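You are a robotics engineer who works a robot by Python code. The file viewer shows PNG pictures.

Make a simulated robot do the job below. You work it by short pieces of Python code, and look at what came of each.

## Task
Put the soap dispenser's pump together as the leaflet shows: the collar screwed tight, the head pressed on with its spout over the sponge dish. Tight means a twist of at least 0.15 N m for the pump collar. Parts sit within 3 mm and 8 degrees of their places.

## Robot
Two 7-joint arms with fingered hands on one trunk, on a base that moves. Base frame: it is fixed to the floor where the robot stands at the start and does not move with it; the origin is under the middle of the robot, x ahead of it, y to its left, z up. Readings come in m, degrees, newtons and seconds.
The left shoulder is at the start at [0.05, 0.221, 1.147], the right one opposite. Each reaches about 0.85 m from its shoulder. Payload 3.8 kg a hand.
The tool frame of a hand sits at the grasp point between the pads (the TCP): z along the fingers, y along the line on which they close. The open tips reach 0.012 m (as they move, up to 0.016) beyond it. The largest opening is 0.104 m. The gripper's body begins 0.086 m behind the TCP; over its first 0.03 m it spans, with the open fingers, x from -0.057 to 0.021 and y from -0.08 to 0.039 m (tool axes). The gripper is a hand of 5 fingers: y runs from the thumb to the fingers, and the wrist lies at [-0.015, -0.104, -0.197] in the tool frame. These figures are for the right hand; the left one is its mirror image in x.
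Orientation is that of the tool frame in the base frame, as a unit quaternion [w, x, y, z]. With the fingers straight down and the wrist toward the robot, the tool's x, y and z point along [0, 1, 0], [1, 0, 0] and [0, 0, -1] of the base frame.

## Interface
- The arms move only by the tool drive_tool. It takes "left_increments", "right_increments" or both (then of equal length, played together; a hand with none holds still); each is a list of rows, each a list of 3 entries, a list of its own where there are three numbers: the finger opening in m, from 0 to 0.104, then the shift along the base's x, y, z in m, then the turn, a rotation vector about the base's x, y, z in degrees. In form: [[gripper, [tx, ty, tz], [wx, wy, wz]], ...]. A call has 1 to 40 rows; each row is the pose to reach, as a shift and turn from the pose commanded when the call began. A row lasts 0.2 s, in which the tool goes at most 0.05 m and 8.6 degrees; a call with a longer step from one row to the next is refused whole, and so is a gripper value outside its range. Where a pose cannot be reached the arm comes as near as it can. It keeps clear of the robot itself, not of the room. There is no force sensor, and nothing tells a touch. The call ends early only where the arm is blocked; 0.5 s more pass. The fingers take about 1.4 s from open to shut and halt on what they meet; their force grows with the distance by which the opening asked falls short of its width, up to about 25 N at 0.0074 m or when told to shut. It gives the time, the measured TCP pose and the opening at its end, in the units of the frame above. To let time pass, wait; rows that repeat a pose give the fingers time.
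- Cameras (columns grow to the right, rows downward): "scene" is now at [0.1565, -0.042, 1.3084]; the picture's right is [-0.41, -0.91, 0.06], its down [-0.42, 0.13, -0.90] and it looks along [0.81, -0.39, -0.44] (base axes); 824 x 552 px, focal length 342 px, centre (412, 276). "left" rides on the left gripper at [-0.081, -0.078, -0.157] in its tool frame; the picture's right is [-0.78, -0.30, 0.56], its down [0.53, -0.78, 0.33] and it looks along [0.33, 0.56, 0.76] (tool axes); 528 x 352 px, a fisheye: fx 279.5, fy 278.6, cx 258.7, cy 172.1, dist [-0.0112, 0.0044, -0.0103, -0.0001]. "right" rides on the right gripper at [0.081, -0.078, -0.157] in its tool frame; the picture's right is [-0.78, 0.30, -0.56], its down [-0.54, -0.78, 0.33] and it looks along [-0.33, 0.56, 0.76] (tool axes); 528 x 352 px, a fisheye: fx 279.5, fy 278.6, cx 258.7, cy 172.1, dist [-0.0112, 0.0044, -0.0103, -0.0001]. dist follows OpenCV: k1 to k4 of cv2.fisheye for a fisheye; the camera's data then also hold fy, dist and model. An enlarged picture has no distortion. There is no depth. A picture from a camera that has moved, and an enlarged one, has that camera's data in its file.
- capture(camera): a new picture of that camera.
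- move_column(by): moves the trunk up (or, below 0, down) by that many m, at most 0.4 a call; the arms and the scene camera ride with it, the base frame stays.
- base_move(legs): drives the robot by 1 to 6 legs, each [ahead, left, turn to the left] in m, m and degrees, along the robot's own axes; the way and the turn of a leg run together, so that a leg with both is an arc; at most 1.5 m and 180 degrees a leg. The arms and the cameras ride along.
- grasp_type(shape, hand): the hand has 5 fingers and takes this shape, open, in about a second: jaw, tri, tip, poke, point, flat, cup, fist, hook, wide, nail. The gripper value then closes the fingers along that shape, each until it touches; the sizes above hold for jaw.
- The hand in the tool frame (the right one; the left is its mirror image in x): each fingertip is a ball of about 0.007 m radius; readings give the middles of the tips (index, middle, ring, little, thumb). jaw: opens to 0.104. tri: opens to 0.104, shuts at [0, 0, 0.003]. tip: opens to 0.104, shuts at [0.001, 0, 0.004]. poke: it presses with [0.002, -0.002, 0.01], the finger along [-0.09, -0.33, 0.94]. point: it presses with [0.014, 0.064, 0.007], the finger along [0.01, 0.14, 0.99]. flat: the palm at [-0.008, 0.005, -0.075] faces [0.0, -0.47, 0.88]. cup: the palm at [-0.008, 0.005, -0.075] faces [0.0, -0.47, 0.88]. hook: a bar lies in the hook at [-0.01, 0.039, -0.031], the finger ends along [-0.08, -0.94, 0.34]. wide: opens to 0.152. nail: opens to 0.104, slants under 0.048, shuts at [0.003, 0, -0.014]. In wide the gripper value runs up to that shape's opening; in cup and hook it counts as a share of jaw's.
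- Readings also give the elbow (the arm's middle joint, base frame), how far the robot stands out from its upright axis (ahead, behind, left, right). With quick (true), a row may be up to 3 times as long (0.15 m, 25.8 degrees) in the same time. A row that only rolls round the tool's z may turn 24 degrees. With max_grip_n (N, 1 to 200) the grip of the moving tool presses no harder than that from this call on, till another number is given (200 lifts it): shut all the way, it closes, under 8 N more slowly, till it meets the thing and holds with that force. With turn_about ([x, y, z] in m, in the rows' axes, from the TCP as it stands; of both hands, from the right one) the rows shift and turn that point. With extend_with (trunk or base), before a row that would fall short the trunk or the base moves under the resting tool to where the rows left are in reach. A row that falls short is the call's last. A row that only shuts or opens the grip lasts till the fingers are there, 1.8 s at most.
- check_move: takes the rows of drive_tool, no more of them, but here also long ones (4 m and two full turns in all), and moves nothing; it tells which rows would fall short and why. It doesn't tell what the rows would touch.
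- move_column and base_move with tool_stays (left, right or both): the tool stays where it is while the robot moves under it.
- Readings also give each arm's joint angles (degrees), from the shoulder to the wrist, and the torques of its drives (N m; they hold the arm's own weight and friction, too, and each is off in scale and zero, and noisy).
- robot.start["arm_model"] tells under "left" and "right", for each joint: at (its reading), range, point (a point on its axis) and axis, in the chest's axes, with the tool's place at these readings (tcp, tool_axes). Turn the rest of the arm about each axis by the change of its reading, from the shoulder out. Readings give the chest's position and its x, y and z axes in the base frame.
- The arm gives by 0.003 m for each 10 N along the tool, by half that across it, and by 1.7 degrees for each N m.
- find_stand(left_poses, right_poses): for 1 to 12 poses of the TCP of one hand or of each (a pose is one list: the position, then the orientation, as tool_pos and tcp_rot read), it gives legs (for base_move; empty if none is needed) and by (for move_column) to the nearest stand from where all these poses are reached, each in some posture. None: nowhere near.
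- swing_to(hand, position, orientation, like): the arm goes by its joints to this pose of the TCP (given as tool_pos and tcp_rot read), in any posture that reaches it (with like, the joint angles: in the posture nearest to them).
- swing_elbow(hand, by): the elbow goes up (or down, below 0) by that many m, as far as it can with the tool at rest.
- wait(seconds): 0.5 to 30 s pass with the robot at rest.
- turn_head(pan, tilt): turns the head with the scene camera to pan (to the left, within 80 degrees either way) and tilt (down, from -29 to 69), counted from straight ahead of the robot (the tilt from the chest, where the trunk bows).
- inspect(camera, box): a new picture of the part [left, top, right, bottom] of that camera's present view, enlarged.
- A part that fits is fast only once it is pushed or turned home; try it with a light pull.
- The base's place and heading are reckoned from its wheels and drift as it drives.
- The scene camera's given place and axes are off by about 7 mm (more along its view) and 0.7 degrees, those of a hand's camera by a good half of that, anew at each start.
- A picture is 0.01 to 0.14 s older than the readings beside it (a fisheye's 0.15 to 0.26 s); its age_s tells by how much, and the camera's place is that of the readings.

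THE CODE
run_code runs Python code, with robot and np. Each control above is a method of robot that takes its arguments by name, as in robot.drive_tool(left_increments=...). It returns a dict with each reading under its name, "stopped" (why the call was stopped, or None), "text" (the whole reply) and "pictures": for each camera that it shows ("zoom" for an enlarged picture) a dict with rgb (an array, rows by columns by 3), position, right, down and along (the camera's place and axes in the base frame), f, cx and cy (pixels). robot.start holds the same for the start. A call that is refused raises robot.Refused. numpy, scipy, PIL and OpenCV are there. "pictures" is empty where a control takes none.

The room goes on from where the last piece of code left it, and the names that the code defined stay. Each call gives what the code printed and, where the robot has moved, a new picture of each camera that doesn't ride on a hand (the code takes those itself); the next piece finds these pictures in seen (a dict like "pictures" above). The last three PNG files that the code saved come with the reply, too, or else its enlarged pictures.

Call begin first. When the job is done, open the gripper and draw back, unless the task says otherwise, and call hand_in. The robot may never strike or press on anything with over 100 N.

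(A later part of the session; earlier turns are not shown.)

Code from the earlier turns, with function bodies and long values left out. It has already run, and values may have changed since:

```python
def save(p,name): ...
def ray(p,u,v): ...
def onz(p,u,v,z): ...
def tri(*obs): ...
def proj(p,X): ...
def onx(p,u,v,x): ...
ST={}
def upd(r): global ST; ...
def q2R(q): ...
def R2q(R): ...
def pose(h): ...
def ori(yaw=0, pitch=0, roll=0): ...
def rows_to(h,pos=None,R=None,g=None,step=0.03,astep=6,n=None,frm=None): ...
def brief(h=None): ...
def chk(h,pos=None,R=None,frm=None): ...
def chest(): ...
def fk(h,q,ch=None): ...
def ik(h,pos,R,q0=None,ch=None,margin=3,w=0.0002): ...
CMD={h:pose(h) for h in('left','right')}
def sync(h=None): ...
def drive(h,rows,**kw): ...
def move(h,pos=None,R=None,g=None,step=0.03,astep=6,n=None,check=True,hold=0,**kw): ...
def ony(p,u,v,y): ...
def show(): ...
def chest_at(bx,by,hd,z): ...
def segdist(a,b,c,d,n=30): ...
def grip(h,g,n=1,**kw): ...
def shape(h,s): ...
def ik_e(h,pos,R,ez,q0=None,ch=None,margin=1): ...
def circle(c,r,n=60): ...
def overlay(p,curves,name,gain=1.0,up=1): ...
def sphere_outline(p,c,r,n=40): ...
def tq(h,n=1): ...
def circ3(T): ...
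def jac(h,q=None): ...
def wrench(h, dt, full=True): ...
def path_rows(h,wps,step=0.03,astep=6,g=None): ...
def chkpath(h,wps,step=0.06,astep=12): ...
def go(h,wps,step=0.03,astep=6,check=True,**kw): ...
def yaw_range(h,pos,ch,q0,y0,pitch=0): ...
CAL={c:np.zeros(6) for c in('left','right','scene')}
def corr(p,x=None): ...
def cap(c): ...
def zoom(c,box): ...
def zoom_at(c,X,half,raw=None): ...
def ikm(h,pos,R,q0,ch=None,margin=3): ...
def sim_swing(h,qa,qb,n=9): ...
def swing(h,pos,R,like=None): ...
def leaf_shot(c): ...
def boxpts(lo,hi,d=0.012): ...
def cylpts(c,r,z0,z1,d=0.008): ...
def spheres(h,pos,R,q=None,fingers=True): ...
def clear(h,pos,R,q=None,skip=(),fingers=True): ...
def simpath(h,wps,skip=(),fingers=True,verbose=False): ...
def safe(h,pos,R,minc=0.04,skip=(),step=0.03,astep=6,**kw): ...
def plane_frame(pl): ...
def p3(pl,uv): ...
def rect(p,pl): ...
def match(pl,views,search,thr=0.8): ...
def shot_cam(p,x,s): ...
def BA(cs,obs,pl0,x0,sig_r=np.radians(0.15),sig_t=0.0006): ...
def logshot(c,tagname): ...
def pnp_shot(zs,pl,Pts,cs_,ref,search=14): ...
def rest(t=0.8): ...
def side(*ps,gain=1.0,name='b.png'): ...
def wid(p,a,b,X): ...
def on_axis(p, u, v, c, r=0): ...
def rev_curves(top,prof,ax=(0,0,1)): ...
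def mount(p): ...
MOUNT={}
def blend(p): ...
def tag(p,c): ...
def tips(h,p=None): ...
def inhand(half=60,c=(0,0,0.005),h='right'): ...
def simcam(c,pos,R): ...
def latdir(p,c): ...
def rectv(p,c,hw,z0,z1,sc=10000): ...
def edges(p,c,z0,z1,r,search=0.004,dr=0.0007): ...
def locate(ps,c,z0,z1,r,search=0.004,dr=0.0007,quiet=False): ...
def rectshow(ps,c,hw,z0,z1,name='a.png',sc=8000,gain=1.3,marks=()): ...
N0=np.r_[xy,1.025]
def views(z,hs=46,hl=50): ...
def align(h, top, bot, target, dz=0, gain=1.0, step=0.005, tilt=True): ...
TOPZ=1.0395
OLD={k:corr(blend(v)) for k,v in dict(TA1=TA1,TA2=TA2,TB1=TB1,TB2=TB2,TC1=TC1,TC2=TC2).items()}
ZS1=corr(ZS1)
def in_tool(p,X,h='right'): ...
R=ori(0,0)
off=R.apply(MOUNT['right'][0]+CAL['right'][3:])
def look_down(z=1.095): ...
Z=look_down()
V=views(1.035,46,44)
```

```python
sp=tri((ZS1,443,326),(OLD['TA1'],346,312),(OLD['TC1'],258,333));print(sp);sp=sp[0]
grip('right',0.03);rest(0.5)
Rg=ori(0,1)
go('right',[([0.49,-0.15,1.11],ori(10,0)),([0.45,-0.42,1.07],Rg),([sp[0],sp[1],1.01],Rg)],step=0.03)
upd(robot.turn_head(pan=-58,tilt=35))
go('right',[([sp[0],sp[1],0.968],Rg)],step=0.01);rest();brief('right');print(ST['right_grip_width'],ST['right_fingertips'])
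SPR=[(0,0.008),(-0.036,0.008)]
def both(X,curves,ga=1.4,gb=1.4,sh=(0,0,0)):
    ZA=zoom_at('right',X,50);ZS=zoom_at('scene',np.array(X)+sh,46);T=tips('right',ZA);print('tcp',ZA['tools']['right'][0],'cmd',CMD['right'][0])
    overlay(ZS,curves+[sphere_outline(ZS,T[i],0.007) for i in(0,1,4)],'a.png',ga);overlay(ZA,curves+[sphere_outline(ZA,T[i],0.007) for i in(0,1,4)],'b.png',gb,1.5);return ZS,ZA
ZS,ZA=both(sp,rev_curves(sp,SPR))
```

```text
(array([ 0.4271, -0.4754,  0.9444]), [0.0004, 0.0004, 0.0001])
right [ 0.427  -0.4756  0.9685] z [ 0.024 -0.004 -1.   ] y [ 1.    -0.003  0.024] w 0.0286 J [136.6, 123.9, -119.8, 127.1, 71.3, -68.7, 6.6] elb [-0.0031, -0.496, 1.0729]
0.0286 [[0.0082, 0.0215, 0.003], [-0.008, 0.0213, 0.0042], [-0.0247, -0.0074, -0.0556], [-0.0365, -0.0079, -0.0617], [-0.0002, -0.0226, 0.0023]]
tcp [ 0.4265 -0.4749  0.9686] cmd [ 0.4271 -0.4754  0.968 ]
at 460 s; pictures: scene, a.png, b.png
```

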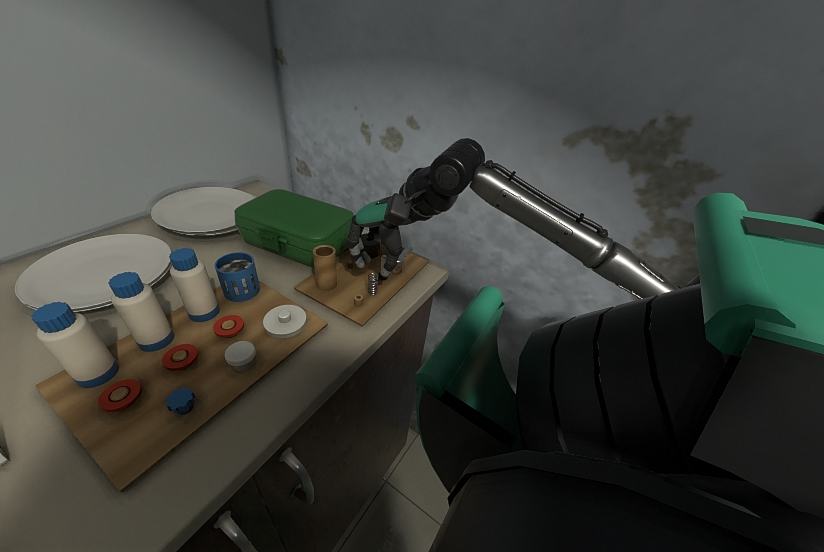

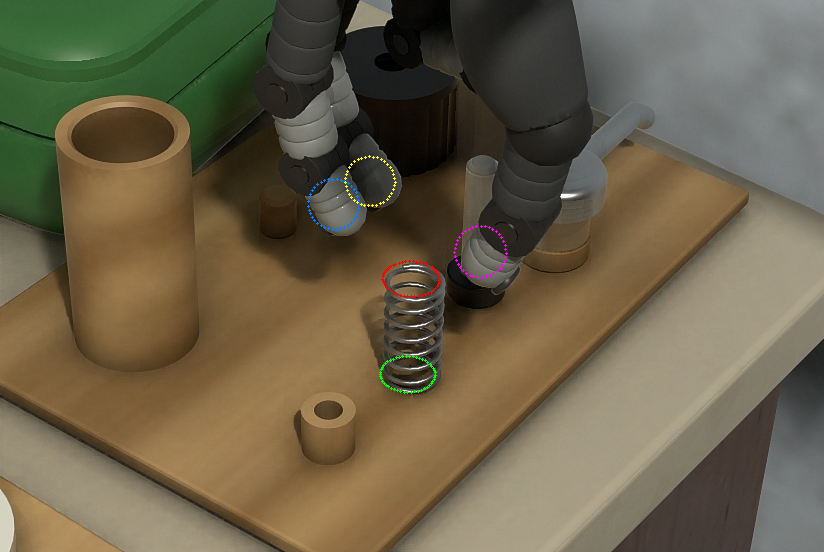

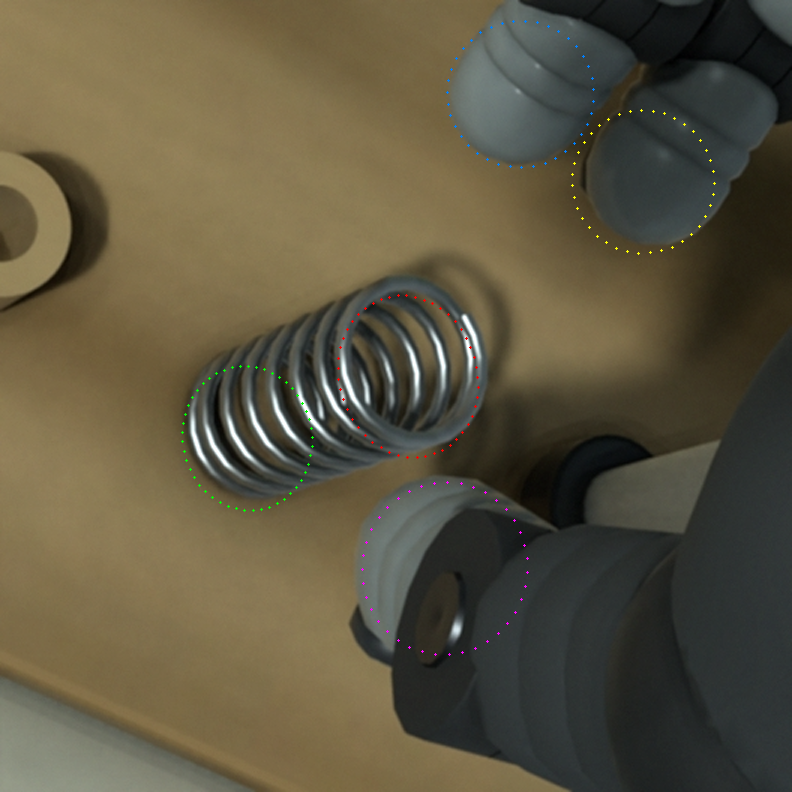

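```python
s1=onz(ZA,411/1.5,364/1.5,sp[2]);print(s1,in_tool(ZA,s1))
d=s1-ZA['tools']['right'][0]-Rg.apply([0.0002,0.0008,0.0])
p=CMD['right'][0]+d*[1,1,0];p[2]=0.9412;print(p)
go('right',[(p+[0,0,0.015],Rg),(p,Rg)],step=0.005);rest();brief('right')
t,R=cap('right')['tools']['right'];want=t+R.apply([0.0002,0.0008,0.0]);want[2]=sp[2]
ZS,ZA=both(sp,rev_curves(want,[(0,0.0085),(-0.036,0.0085)]))
```

```text
[ 0.4282 -0.4752  0.9444] [-0.0003  0.0011  0.0242]
[ 0.4279 -0.476   0.9412]
right [ 0.4258 -0.4742  0.9409] z [ 0.024 -0.004 -1.   ] y [ 1.    -0.003  0.024] w 0.0286 J [135.3, 124.7, -122.9, 126.6, 69.0, -64.8, 6.3] elb [-0.0036, -0.4921, 1.0741]
tcp [ 0.4269 -0.4733  0.9411] cmd [ 0.4279 -0.476   0.9412]
at 463 s; pictures: scene, a.png, b.png
```

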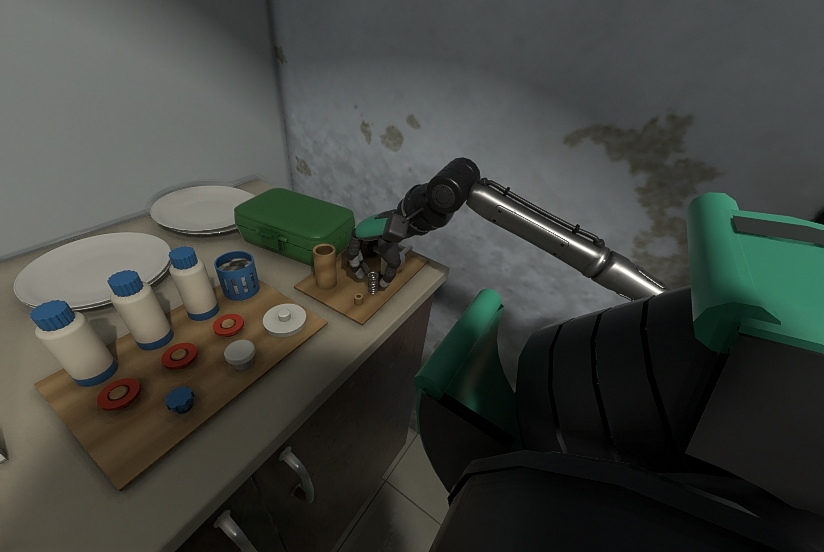

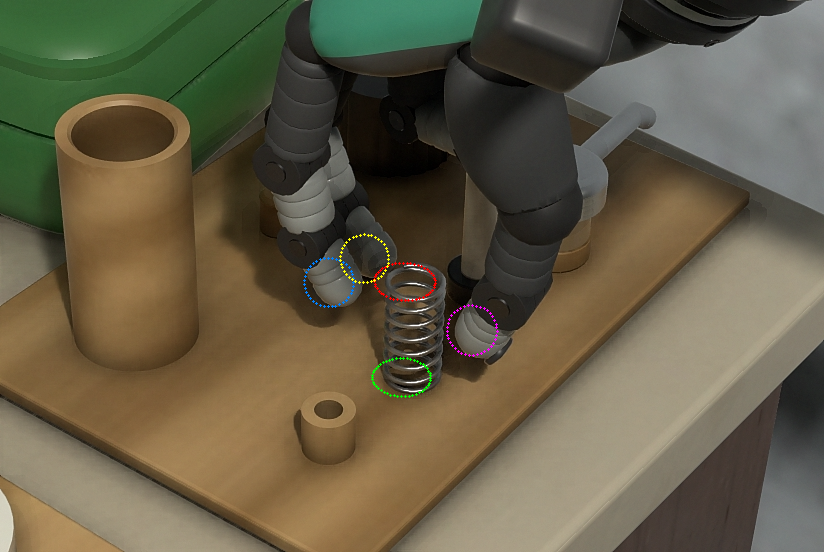

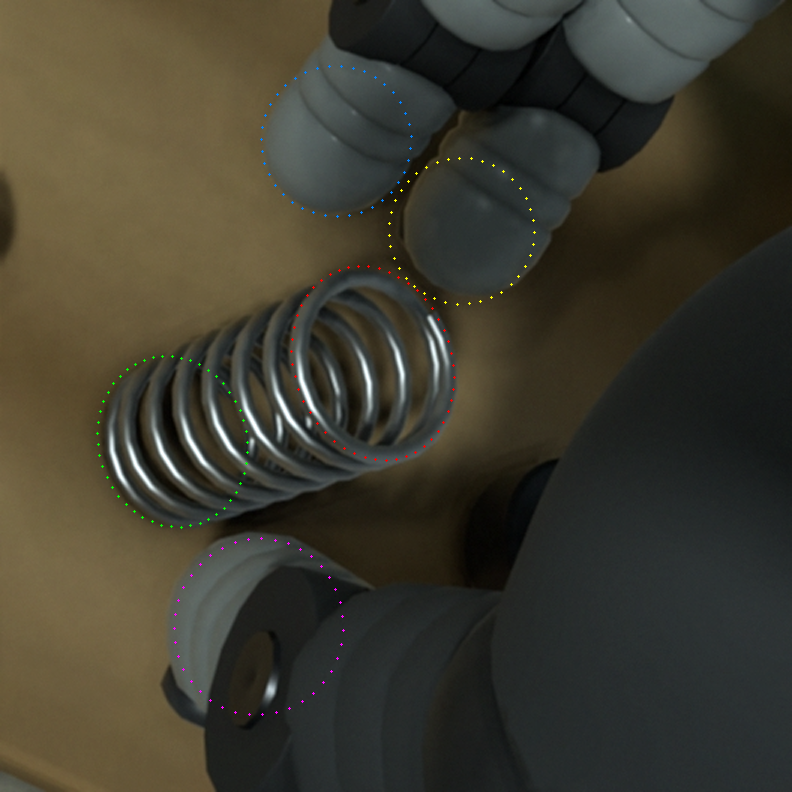

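```python
grip('right',0.0,max_grip_n=3);rest(0.5);print(ST['right_grip_width'],ST['right_fingertips'],circ3(ST['right_fingertips']))
I1=inhand(50,(0,0,0.01))
move('right',CMD['right'][0]+[0,0,0.015],step=0.004);rest(0.5);print(ST['right_grip_width'],circ3(ST['right_fingertips']))
I2=inhand(50,(0,0,0.01));side(I1,I2,gain=1.6);overlay(zoom_at('scene',sp,46),[],'a.png',1.5)
```

```text
0.0116 [[0.0088, 0.013, 0.0046], [-0.0078, 0.013, 0.005], [-0.0245, -0.0056, -0.0599], [-0.0375, -0.0068, -0.0663], [0.0007, -0.0144, 0.0027]] (array([0.0005, 0.0006]), np.float64(0.014957724022901416))
0.0116 (array([0.0005, 0.0006]), np.float64(0.014957724022901416))
at 466 s; pictures: scene, b.png, a.png
```

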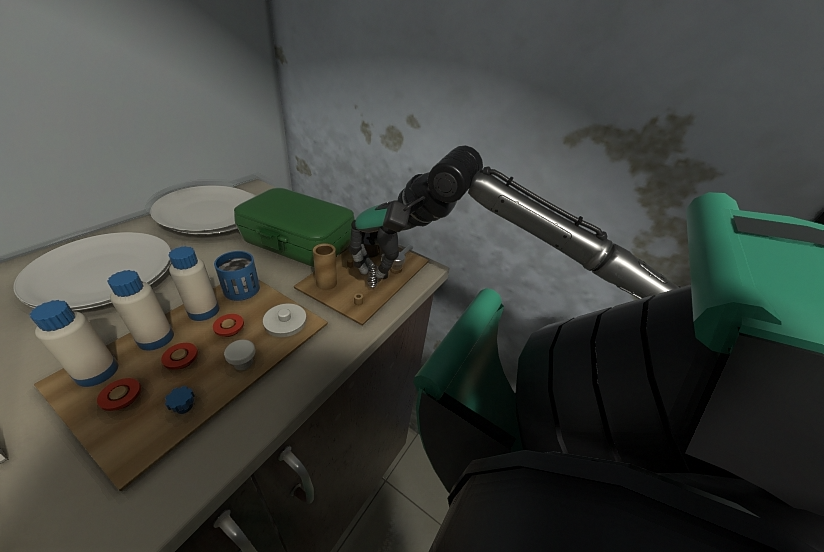

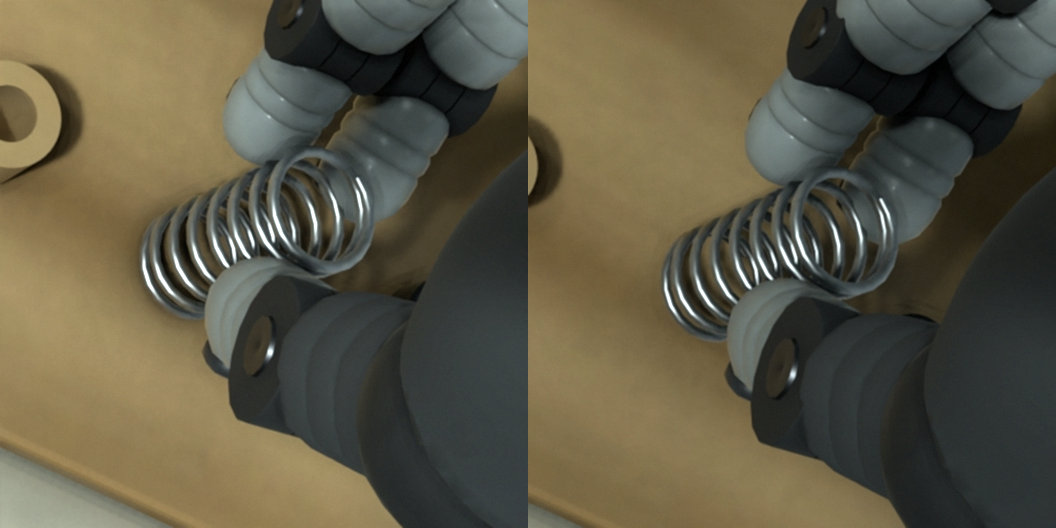

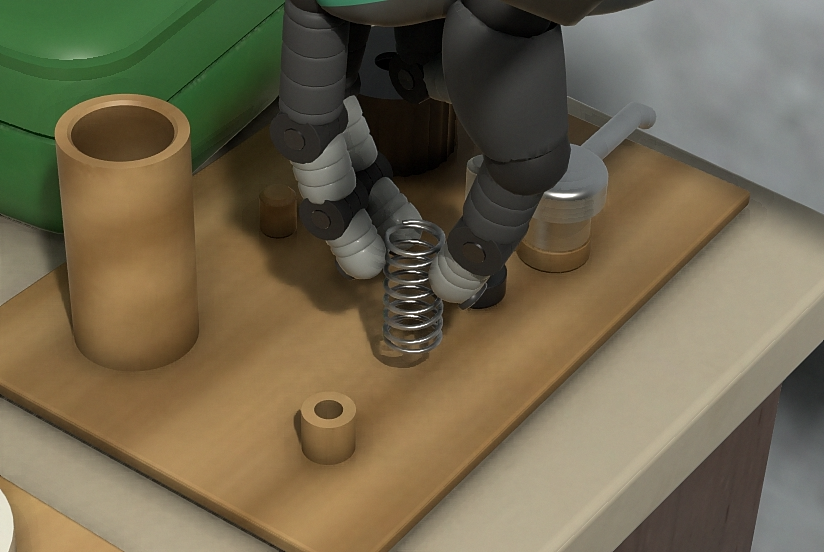

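```python
go('right',[([sp[0],sp[1],1.03],Rg),([0.46,-0.38,1.10],ori(5,1)),([0.475,-0.15,1.13],ori(30,1))],step=0.025)
go('right',[([N0[0],0.05,1.12],ori(65,1)),([N0[0],N0[1]-0.002,1.10],ori(75,1)),([N0[0],N0[1]-0.002,1.08],ori(75,1))],step=0.02)
upd(robot.turn_head(pan=22,tilt=30));rest(0.5);brief('right');print(ST['right_fingertips'])
V=views(1.055,46,44);rectshow(V,N0,0.03,1.02,1.10,sc=8000,marks=(0.0085,),name='a.png');I3=inhand(50,(0,0,0.01));side(I2,I3,gain=1.5)
```

```text
right [0.4724 0.1385 1.08  ] z [ 0.01   0.017 -1.   ] y [0.264 0.964 0.019] w 0.0124 J [120.5, 14.2, -99.1, 96.4, 109.4, -47.0, 5.4] elb [0.3669, -0.2831, 1.2929]
[[0.0077, 0.0117, 0.0039], [-0.0083, 0.0133, 0.0027], [-0.0246, -0.0064, -0.0606], [-0.0363, -0.0073, -0.0674], [0.0007, -0.0144, 0.0027]]
at 477 s; pictures: scene, a.png, b.png
```

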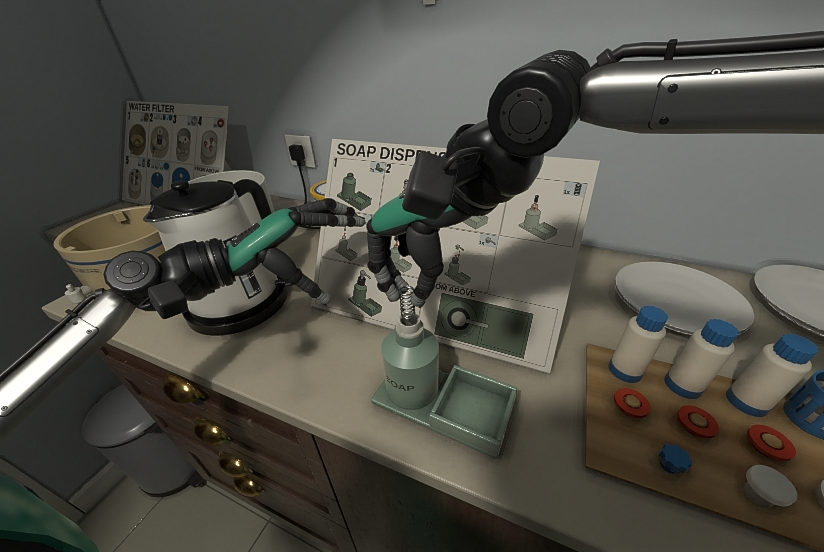

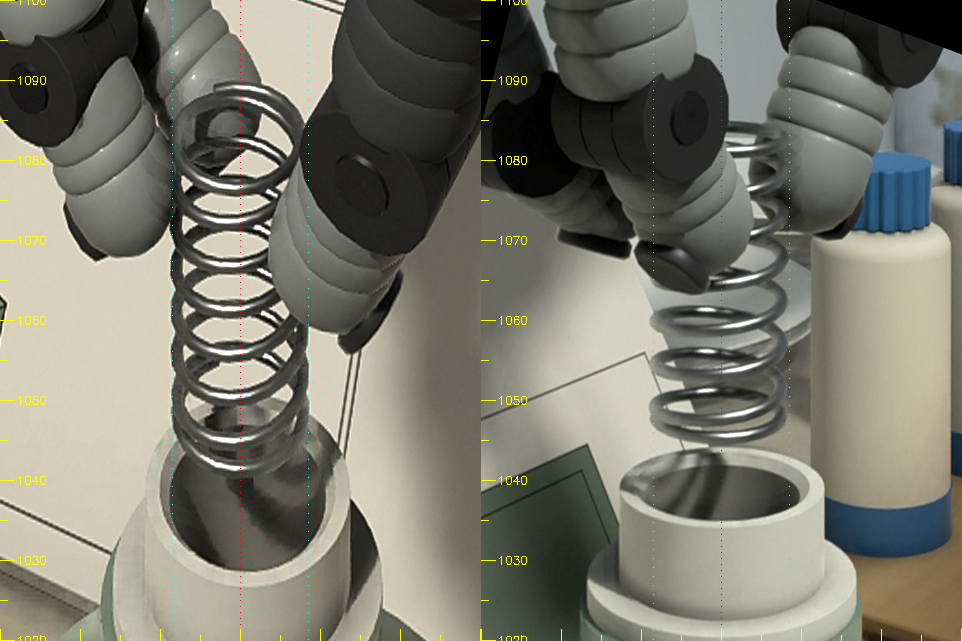

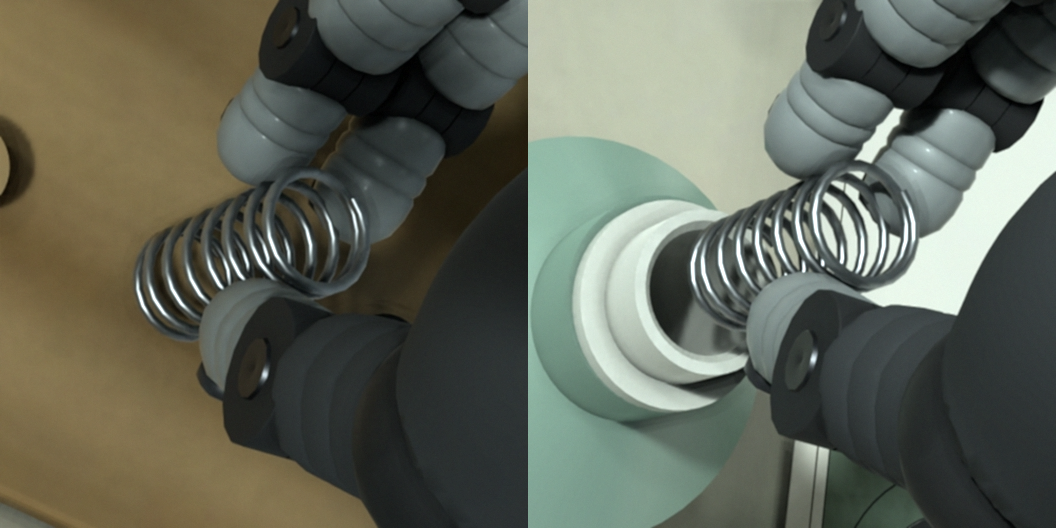

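```python
def lat2xy(V,a,b):
    A=np.array([latdir(p,N0)[:2] for p in V]);return np.r_[np.linalg.solve(A,np.array([a,b])/1000),0]
d=lat2xy(V,1.05,0.4);print(d)
p=CMD['right'][0]+d
go('right',[(p-[0,0,0.003],None)],step=0.003);rest(0.5)
go('right',[([p[0],p[1],1.066],None)],step=0.003);rest(0.6)
V=views(1.055,46,44);rectshow(V,N0,0.03,1.02,1.10,sc=8000,marks=(0.0085,),name='a.png')
```

```text
[ 0.0002 -0.001   0.    ]
at 480 s; pictures: scene, a.png
```

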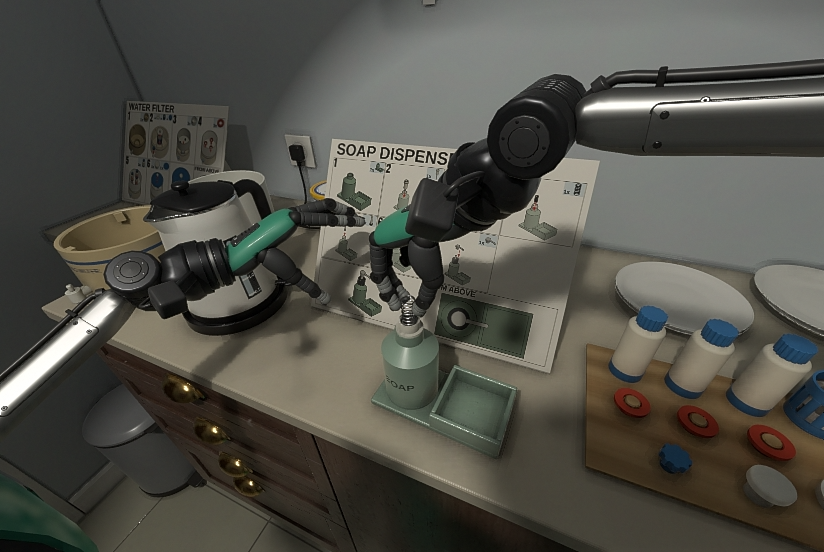

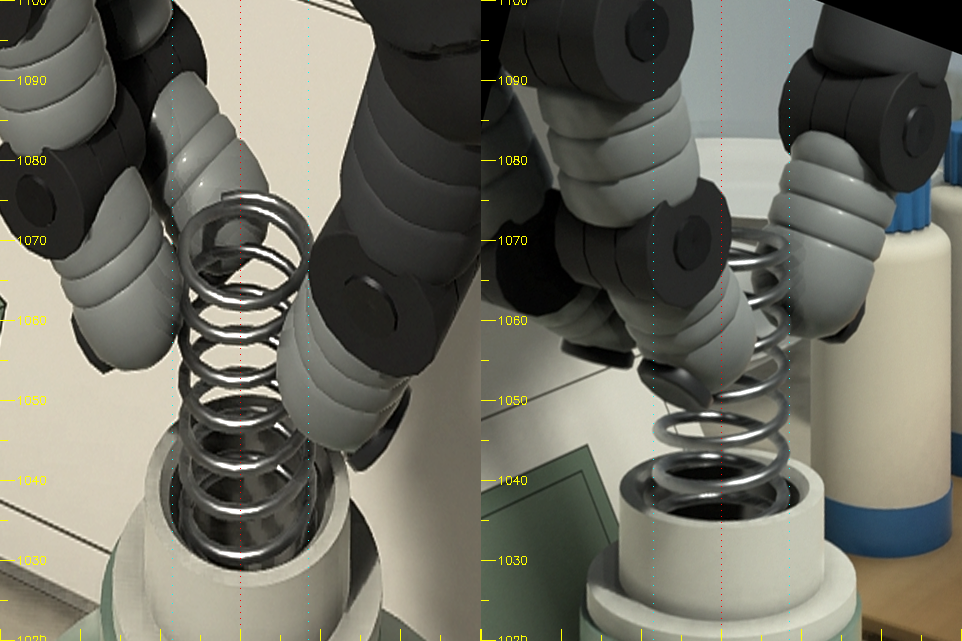

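```python
go('right',[([p[0],p[1],1.0535],None)],step=0.003);rest(0.5)
grip('right',0.026);rest(1.0)
V=views(1.045,46,44);rectshow(V,N0,0.03,1.01,1.08,sc=8000,marks=(0.0085,),name='a.png')
go('right',[([p[0],p[1],1.09],None)],step=0.01);rest()
Z1=zoom_at('right',np.r_[N0[:2],1.03],44)
Z=look_down();side(Z1,Z,gain=1.5)
```

```text
at 490 s; pictures: scene, a.png, b.png
```

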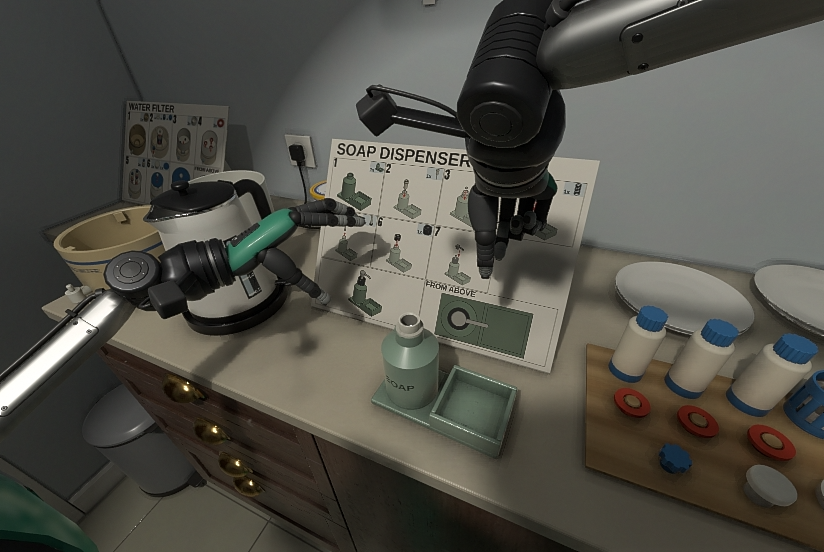

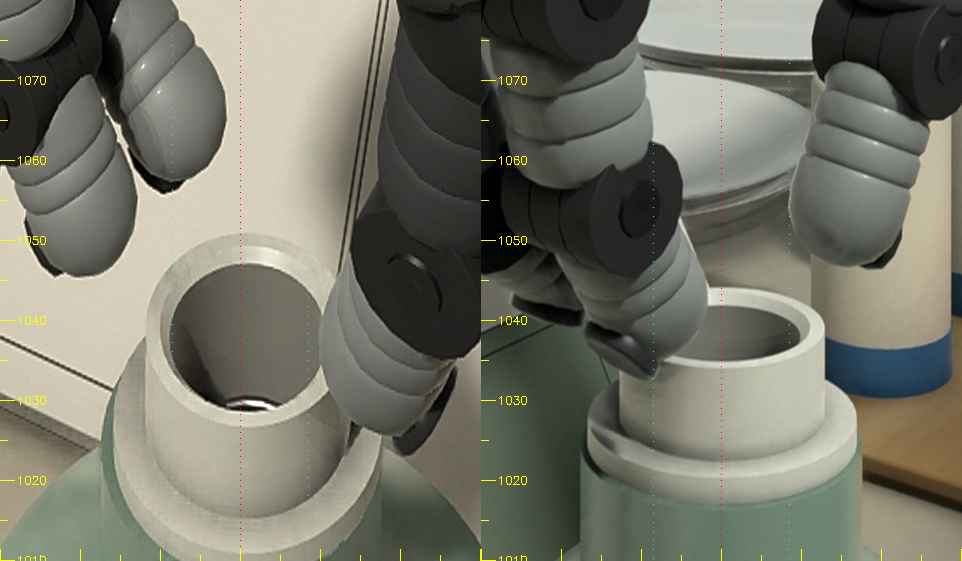

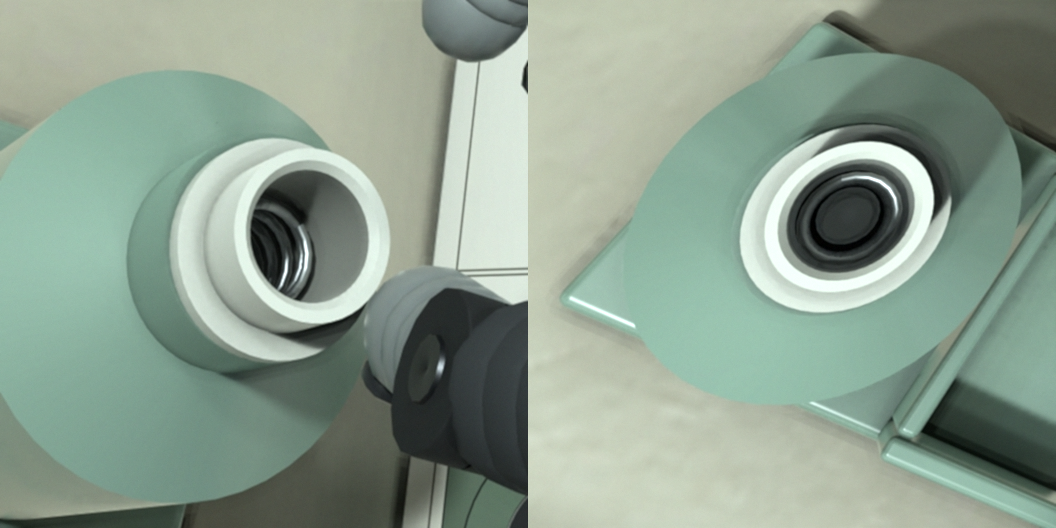

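```python
ps=tri((ZS1,499.5,245),(OLD['TA2'],749-528,410),(OLD['TC2'],656-528,241));print(ps);ps=ps[0]
grip('right',0.022);rest(0.5)
Rg=ori(0,1)
go('right',[([0.49,-0.15,1.11],ori(10,0)),([0.45,-0.45,1.07],Rg),([ps[0],ps[1],1.02],Rg)],step=0.03)
upd(robot.turn_head(pan=-58,tilt=35))
go('right',[([ps[0],ps[1],0.98],Rg)],step=0.01);rest();brief('right');print(ST['right_grip_width'],ST['right_fingertips'])
PIS=[(0,0.0047),(-0.041,0.0089),(-0.049,0.0089)]
ZS,ZA=both(ps,rev_curves(ps,PIS))
```

```text
(array([ 0.4341, -0.518 ,  0.958 ]), [0.0008, 0.0006, 0.0009])
right [ 0.4337 -0.5171  0.9792] z [ 0.024 -0.007 -1.   ] y [ 1.    -0.006  0.024] w 0.0229 J [142.9, 122.8, -120.5, 118.8, 74.1, -72.0, -0.8] elb [0.0151, -0.497, 1.0692]
0.0229 [[0.0076, 0.0182, 0.0038], [-0.0092, 0.0179, 0.004], [-0.0249, -0.0065, -0.0551], [-0.037, -0.0077, -0.0617], [-0.0009, -0.0194, 0.0034]]
tcp [ 0.433  -0.5172  0.98  ] cmd [ 0.4341 -0.518   0.98  ]
at 501 s; pictures: scene, a.png, b.png
```

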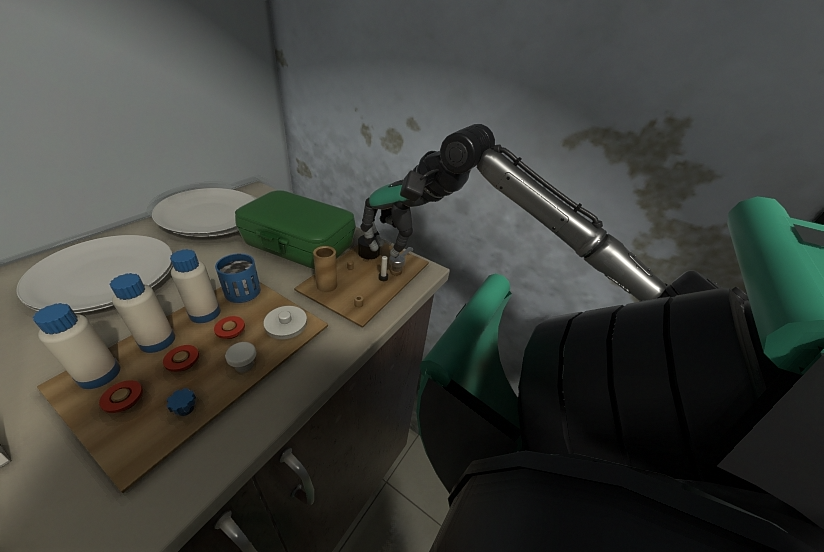

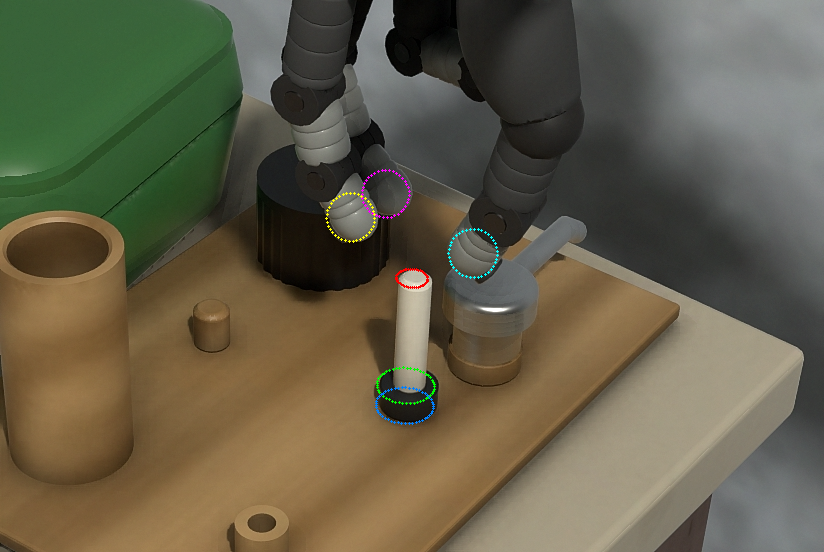

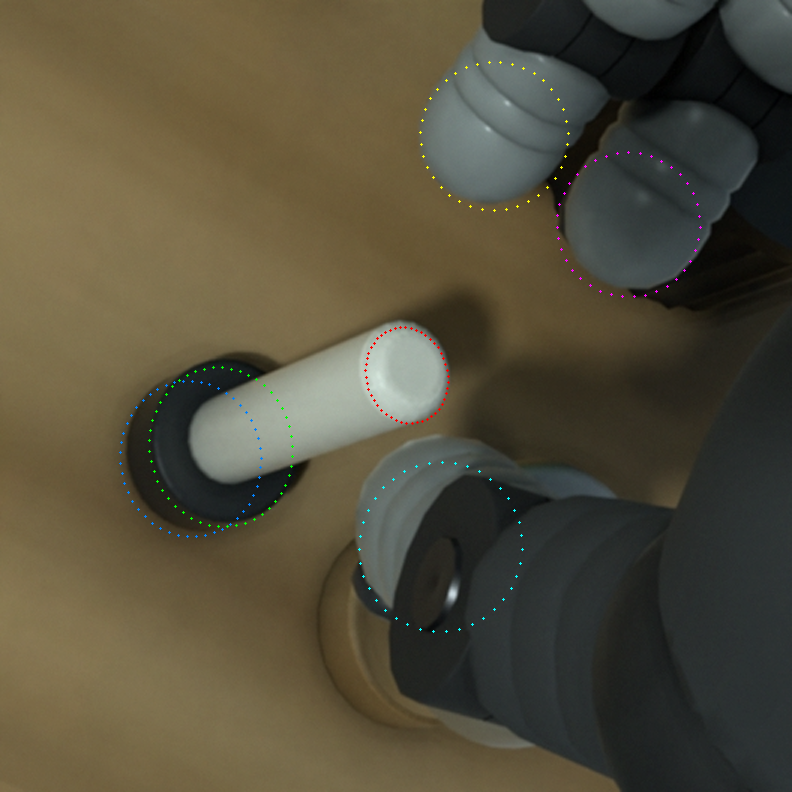

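```python
s1=onz(ZA,409/1.5,371/1.5,ps[2]);print(s1,in_tool(ZA,s1))
d=s1-ZA['tools']['right'][0]-Rg.apply([0.0003,0.001,0.0])
p=CMD['right'][0]+d*[1,1,0];p[2]=0.952;print(p)
go('right',[(p+[0,0,0.02],Rg),(p,Rg)],step=0.005);rest();brief('right')
t,R=cap('right')['tools']['right'];want=t+R.apply([0.0003,0.001,0.0]);want[2]=ps[2]
ZS,ZA=both(ps-[0,0,0.01],rev_curves(want,PIS))
```

```text
[ 0.4345 -0.5181  0.958 ] [-0.0007  0.0011  0.0221]
[ 0.4347 -0.5192  0.952 ]
right [ 0.4336 -0.5187  0.9538] z [ 0.024 -0.007 -1.   ] y [ 1.    -0.006  0.024] w 0.0229 J [141.7, 124.2, -123.5, 118.4, 72.3, -68.1, -1.7] elb [0.0078, -0.4952, 1.0643]
tcp [ 0.4334 -0.518   0.9528] cmd [ 0.4347 -0.5192  0.952 ]
at 503 s; pictures: scene, a.png, b.png
```

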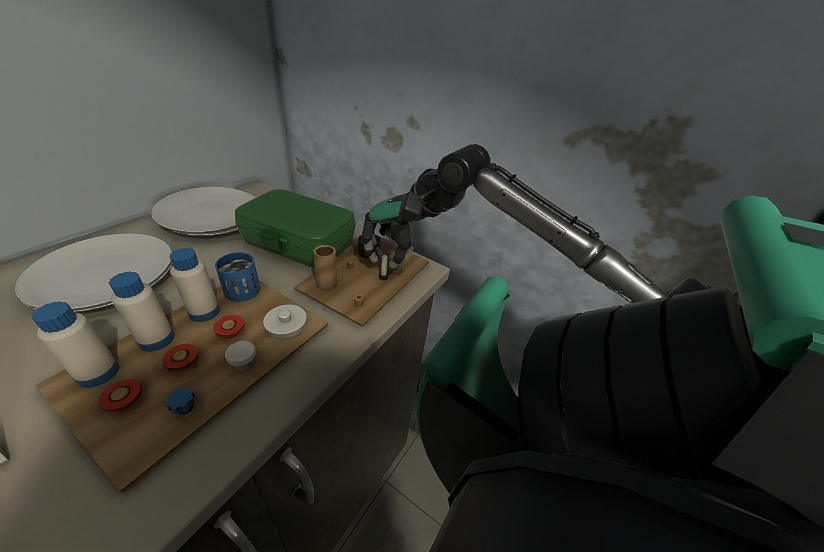

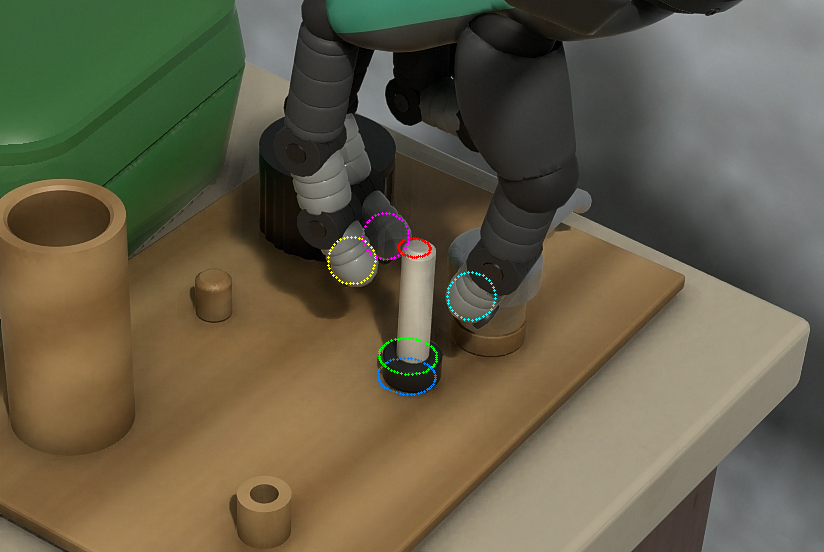

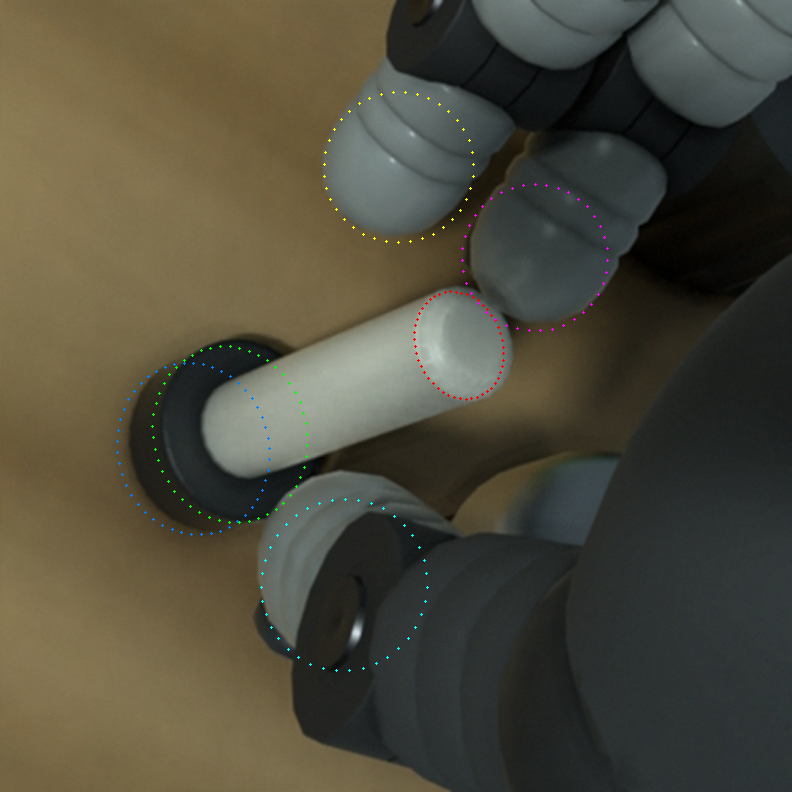

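```python
move('right',CMD['right'][0]+[0,-0.0005,0]);rest(0.5)
grip('right',0.0,max_grip_n=3);rest(0.5);print(ST['right_grip_width'],ST['right_fingertips'],circ3(ST['right_fingertips']))
I1=inhand(50,(0,0,0.015))
move('right',CMD['right'][0]+[0,0,0.015],step=0.004);rest(0.5);print(ST['right_grip_width'],circ3(ST['right_fingertips']))
I2=inhand(50,(0,0,0.015));side(I1,I2,gain=1.6);overlay(zoom_at('scene',ps,46),[],'a.png',1.5)
```

```text
0.0019 [[0.0092, 0.0051, 0.0038], [-0.0094, 0.0063, 0.0044], [-0.0248, -0.0055, -0.0607], [-0.0367, -0.0074, -0.0673], [0.0004, -0.0113, 0.0032]] (array([-0.0005, -0.0003]), np.float64(0.011071153694606341))
0.0019 (array([-0.0005, -0.0003]), np.float64(0.011071153694606341))
at 508 s; pictures: scene, b.png, a.png
```

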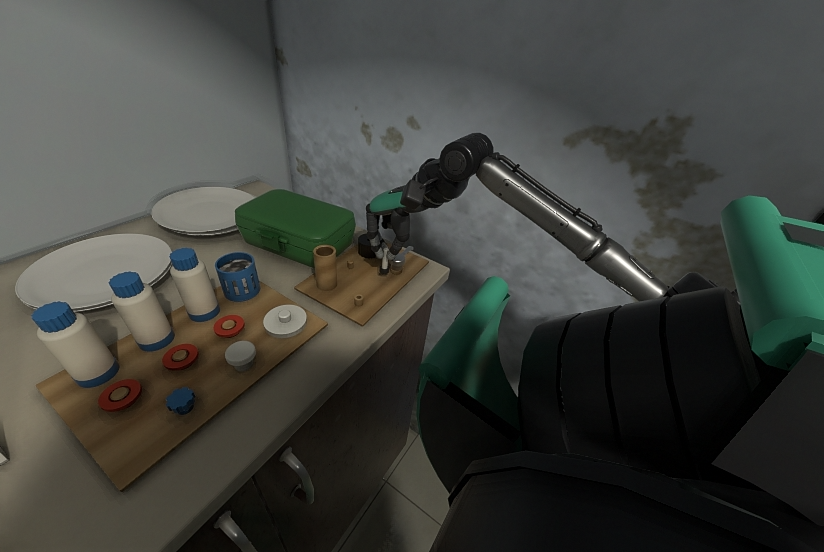

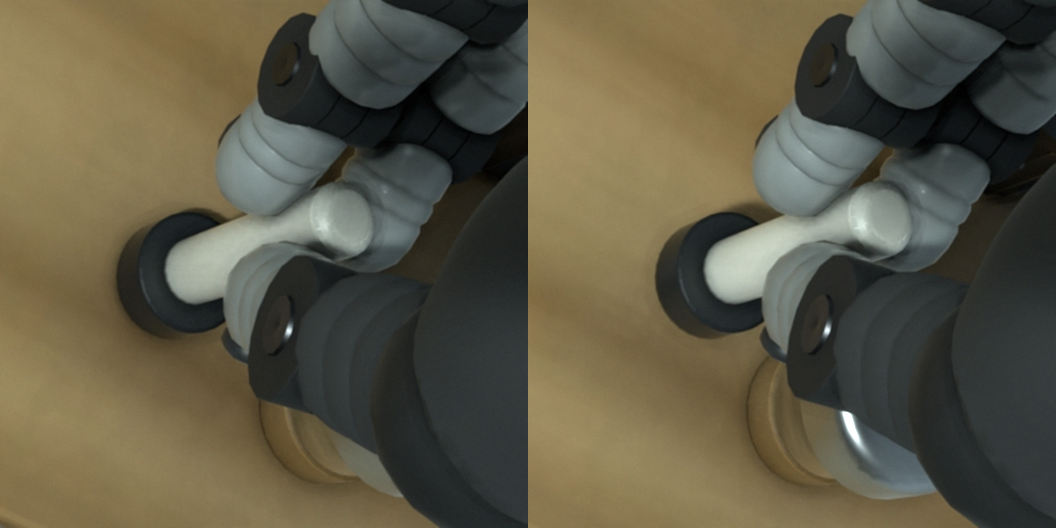

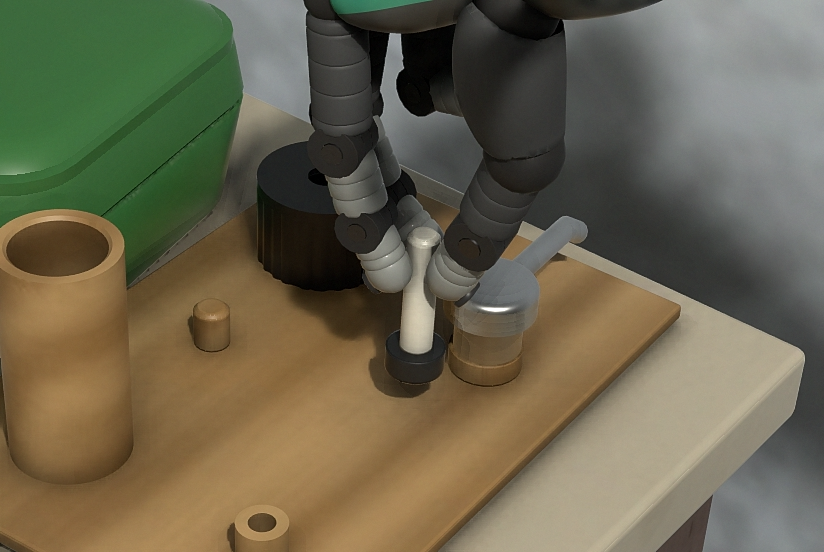

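```python
go('right',[([ps[0],ps[1],1.05],Rg),([0.46,-0.38,1.11],ori(5,1)),([0.475,-0.15,1.14],ori(30,1))],step=0.025)
go('right',[([N0[0],0.05,1.13],ori(65,1)),([N0[0],N0[1]-0.002,1.11],ori(75,1)),([N0[0],N0[1]-0.002,1.092],ori(75,1))],step=0.02)
upd(robot.turn_head(pan=22,tilt=30));rest(0.5);brief('right');print(ST['right_fingertips'])
V=views(1.06,46,46);rectshow(V,N0,0.03,1.02,1.11,sc=8000,marks=(0.0089,),name='a.png');I3=inhand(50,(0,0,0.015));side(I2,I3,gain=1.5)
nk=locate(V,N0,1.034,1.041,0.0127,0.003,0.0004);b_=locate(V,N0,1.049,1.055,0.0092,0.005,0.0006);a_=locate(V,N0,1.063,1.072,0.005,0.005,0.0005)
```

```text
right [0.4723 0.1394 1.0929] z [ 0.012  0.015 -1.   ] y [0.26  0.966 0.017] w 0.0013 J [121.6, 14.0, -98.2, 95.6, 111.1, -48.3, 4.5] elb [0.3644, -0.2822, 1.2972]
[[0.0094, 0.0061, 0.0055], [-0.0091, 0.0075, 0.0045], [-0.0248, -0.0055, -0.0607], [-0.0367, -0.0074, -0.0673], [0.0008, -0.0104, 0.0038]]
z 1.034 1.041 lat mm [1.   0.05] r mm [12.7 12.8] xy [0.4749 0.139 ]
z 1.049 1.055 lat mm [2.55 0.7 ] r mm [9.2  8.95] xy [0.4752 0.1375]
z 1.063 1.072 lat mm [1.3  0.65] r mm [5.1  4.95] xy [0.4745 0.1385]
at 519 s; pictures: scene, a.png, b.png
```

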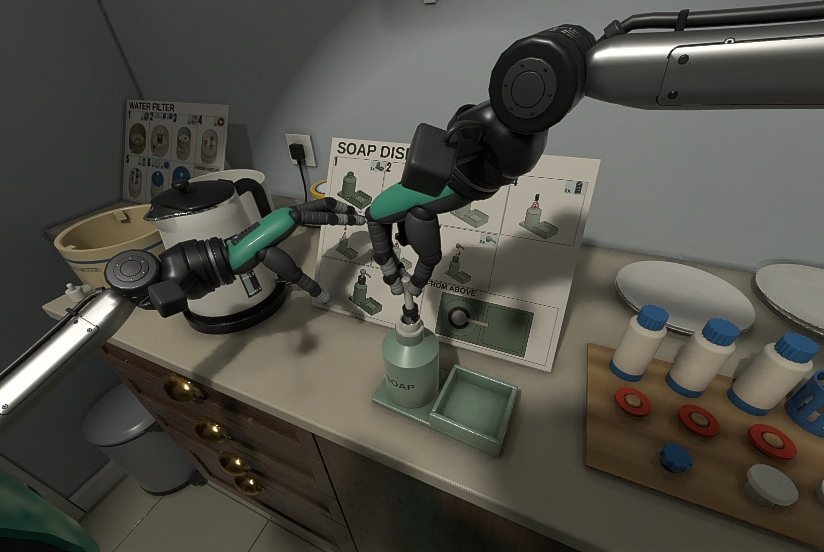

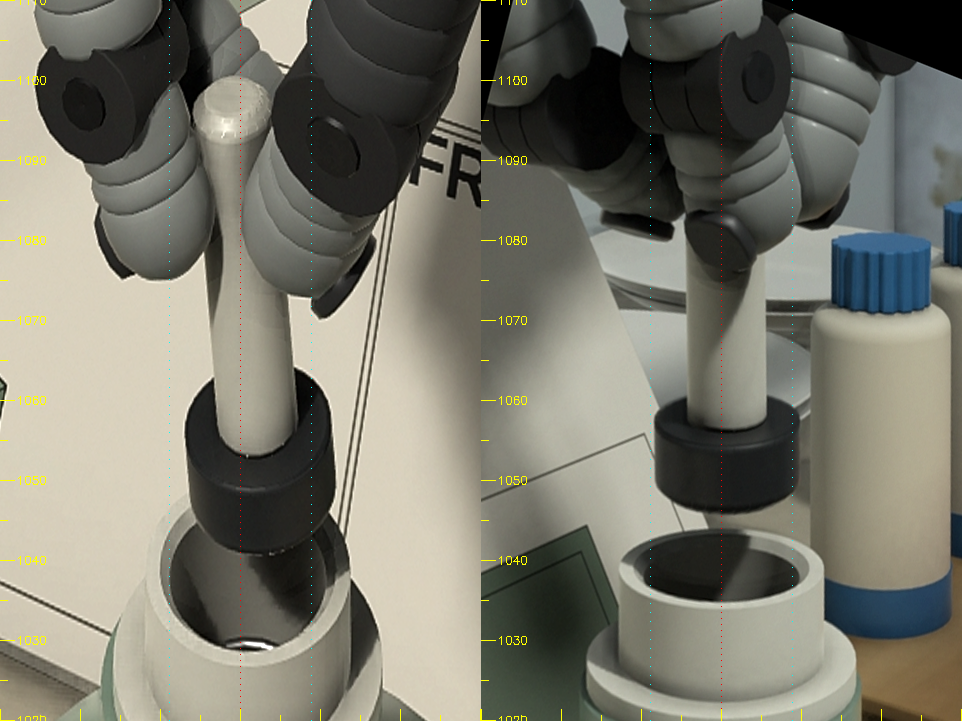

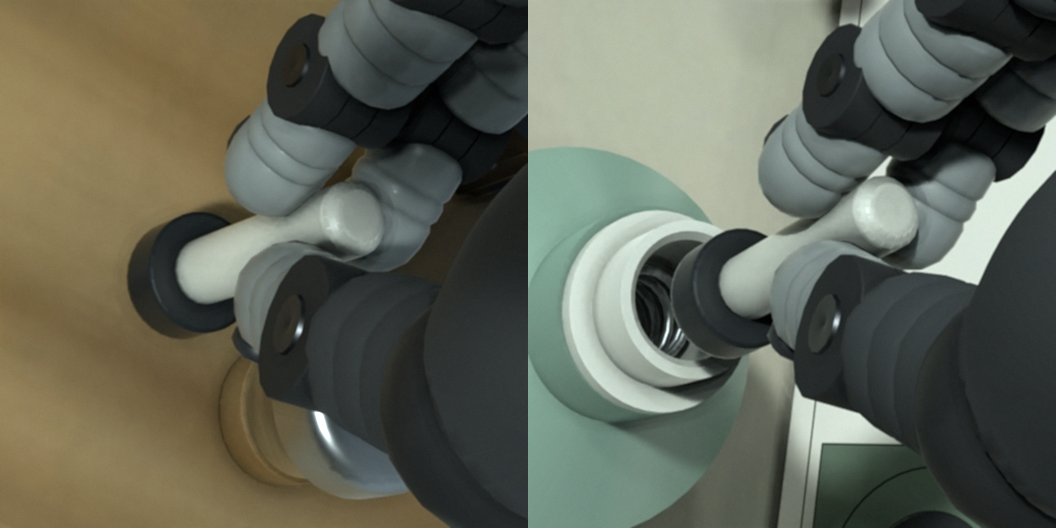

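```python
top=np.r_[N0[:2],1.097]+lat2xy(V,-0.9,0.55);bot=np.r_[b_,1.052]
p,R=align('right',top,bot,nk,dz=-0.002)
go('right',[(p,R)],step=0.002,astep=1.5);rest(0.7)
V=views(1.06,46,46);rectshow(V,N0,0.03,1.02,1.11,sc=8000,marks=(0.0089,),name='a.png')
nk=locate(V,N0,1.034,1.041,0.0127,0.003,0.0004);b_=locate(V,N0,1.047,1.053,0.0091,0.005,0.0004);a_=locate(V,N0,1.062,1.071,0.005,0.005,0.0005)
```

```text
tilt deg [ 3.75  2.35 -0.  ] shift mm [ 1.35 -1.05 -2.  ]
z 1.034 1.041 lat mm [1. 0.] r mm [12.75 12.85] xy [0.4749 0.1391]
z 1.047 1.053 lat mm [ 1.5  -0.05] r mm [9.1 9. ] xy [0.4753 0.1387]
z 1.062 1.071 lat mm [1.5 0.1] r mm [4.95 4.9 ] xy [0.4751 0.1386]
at 520 s; pictures: scene, a.png
```

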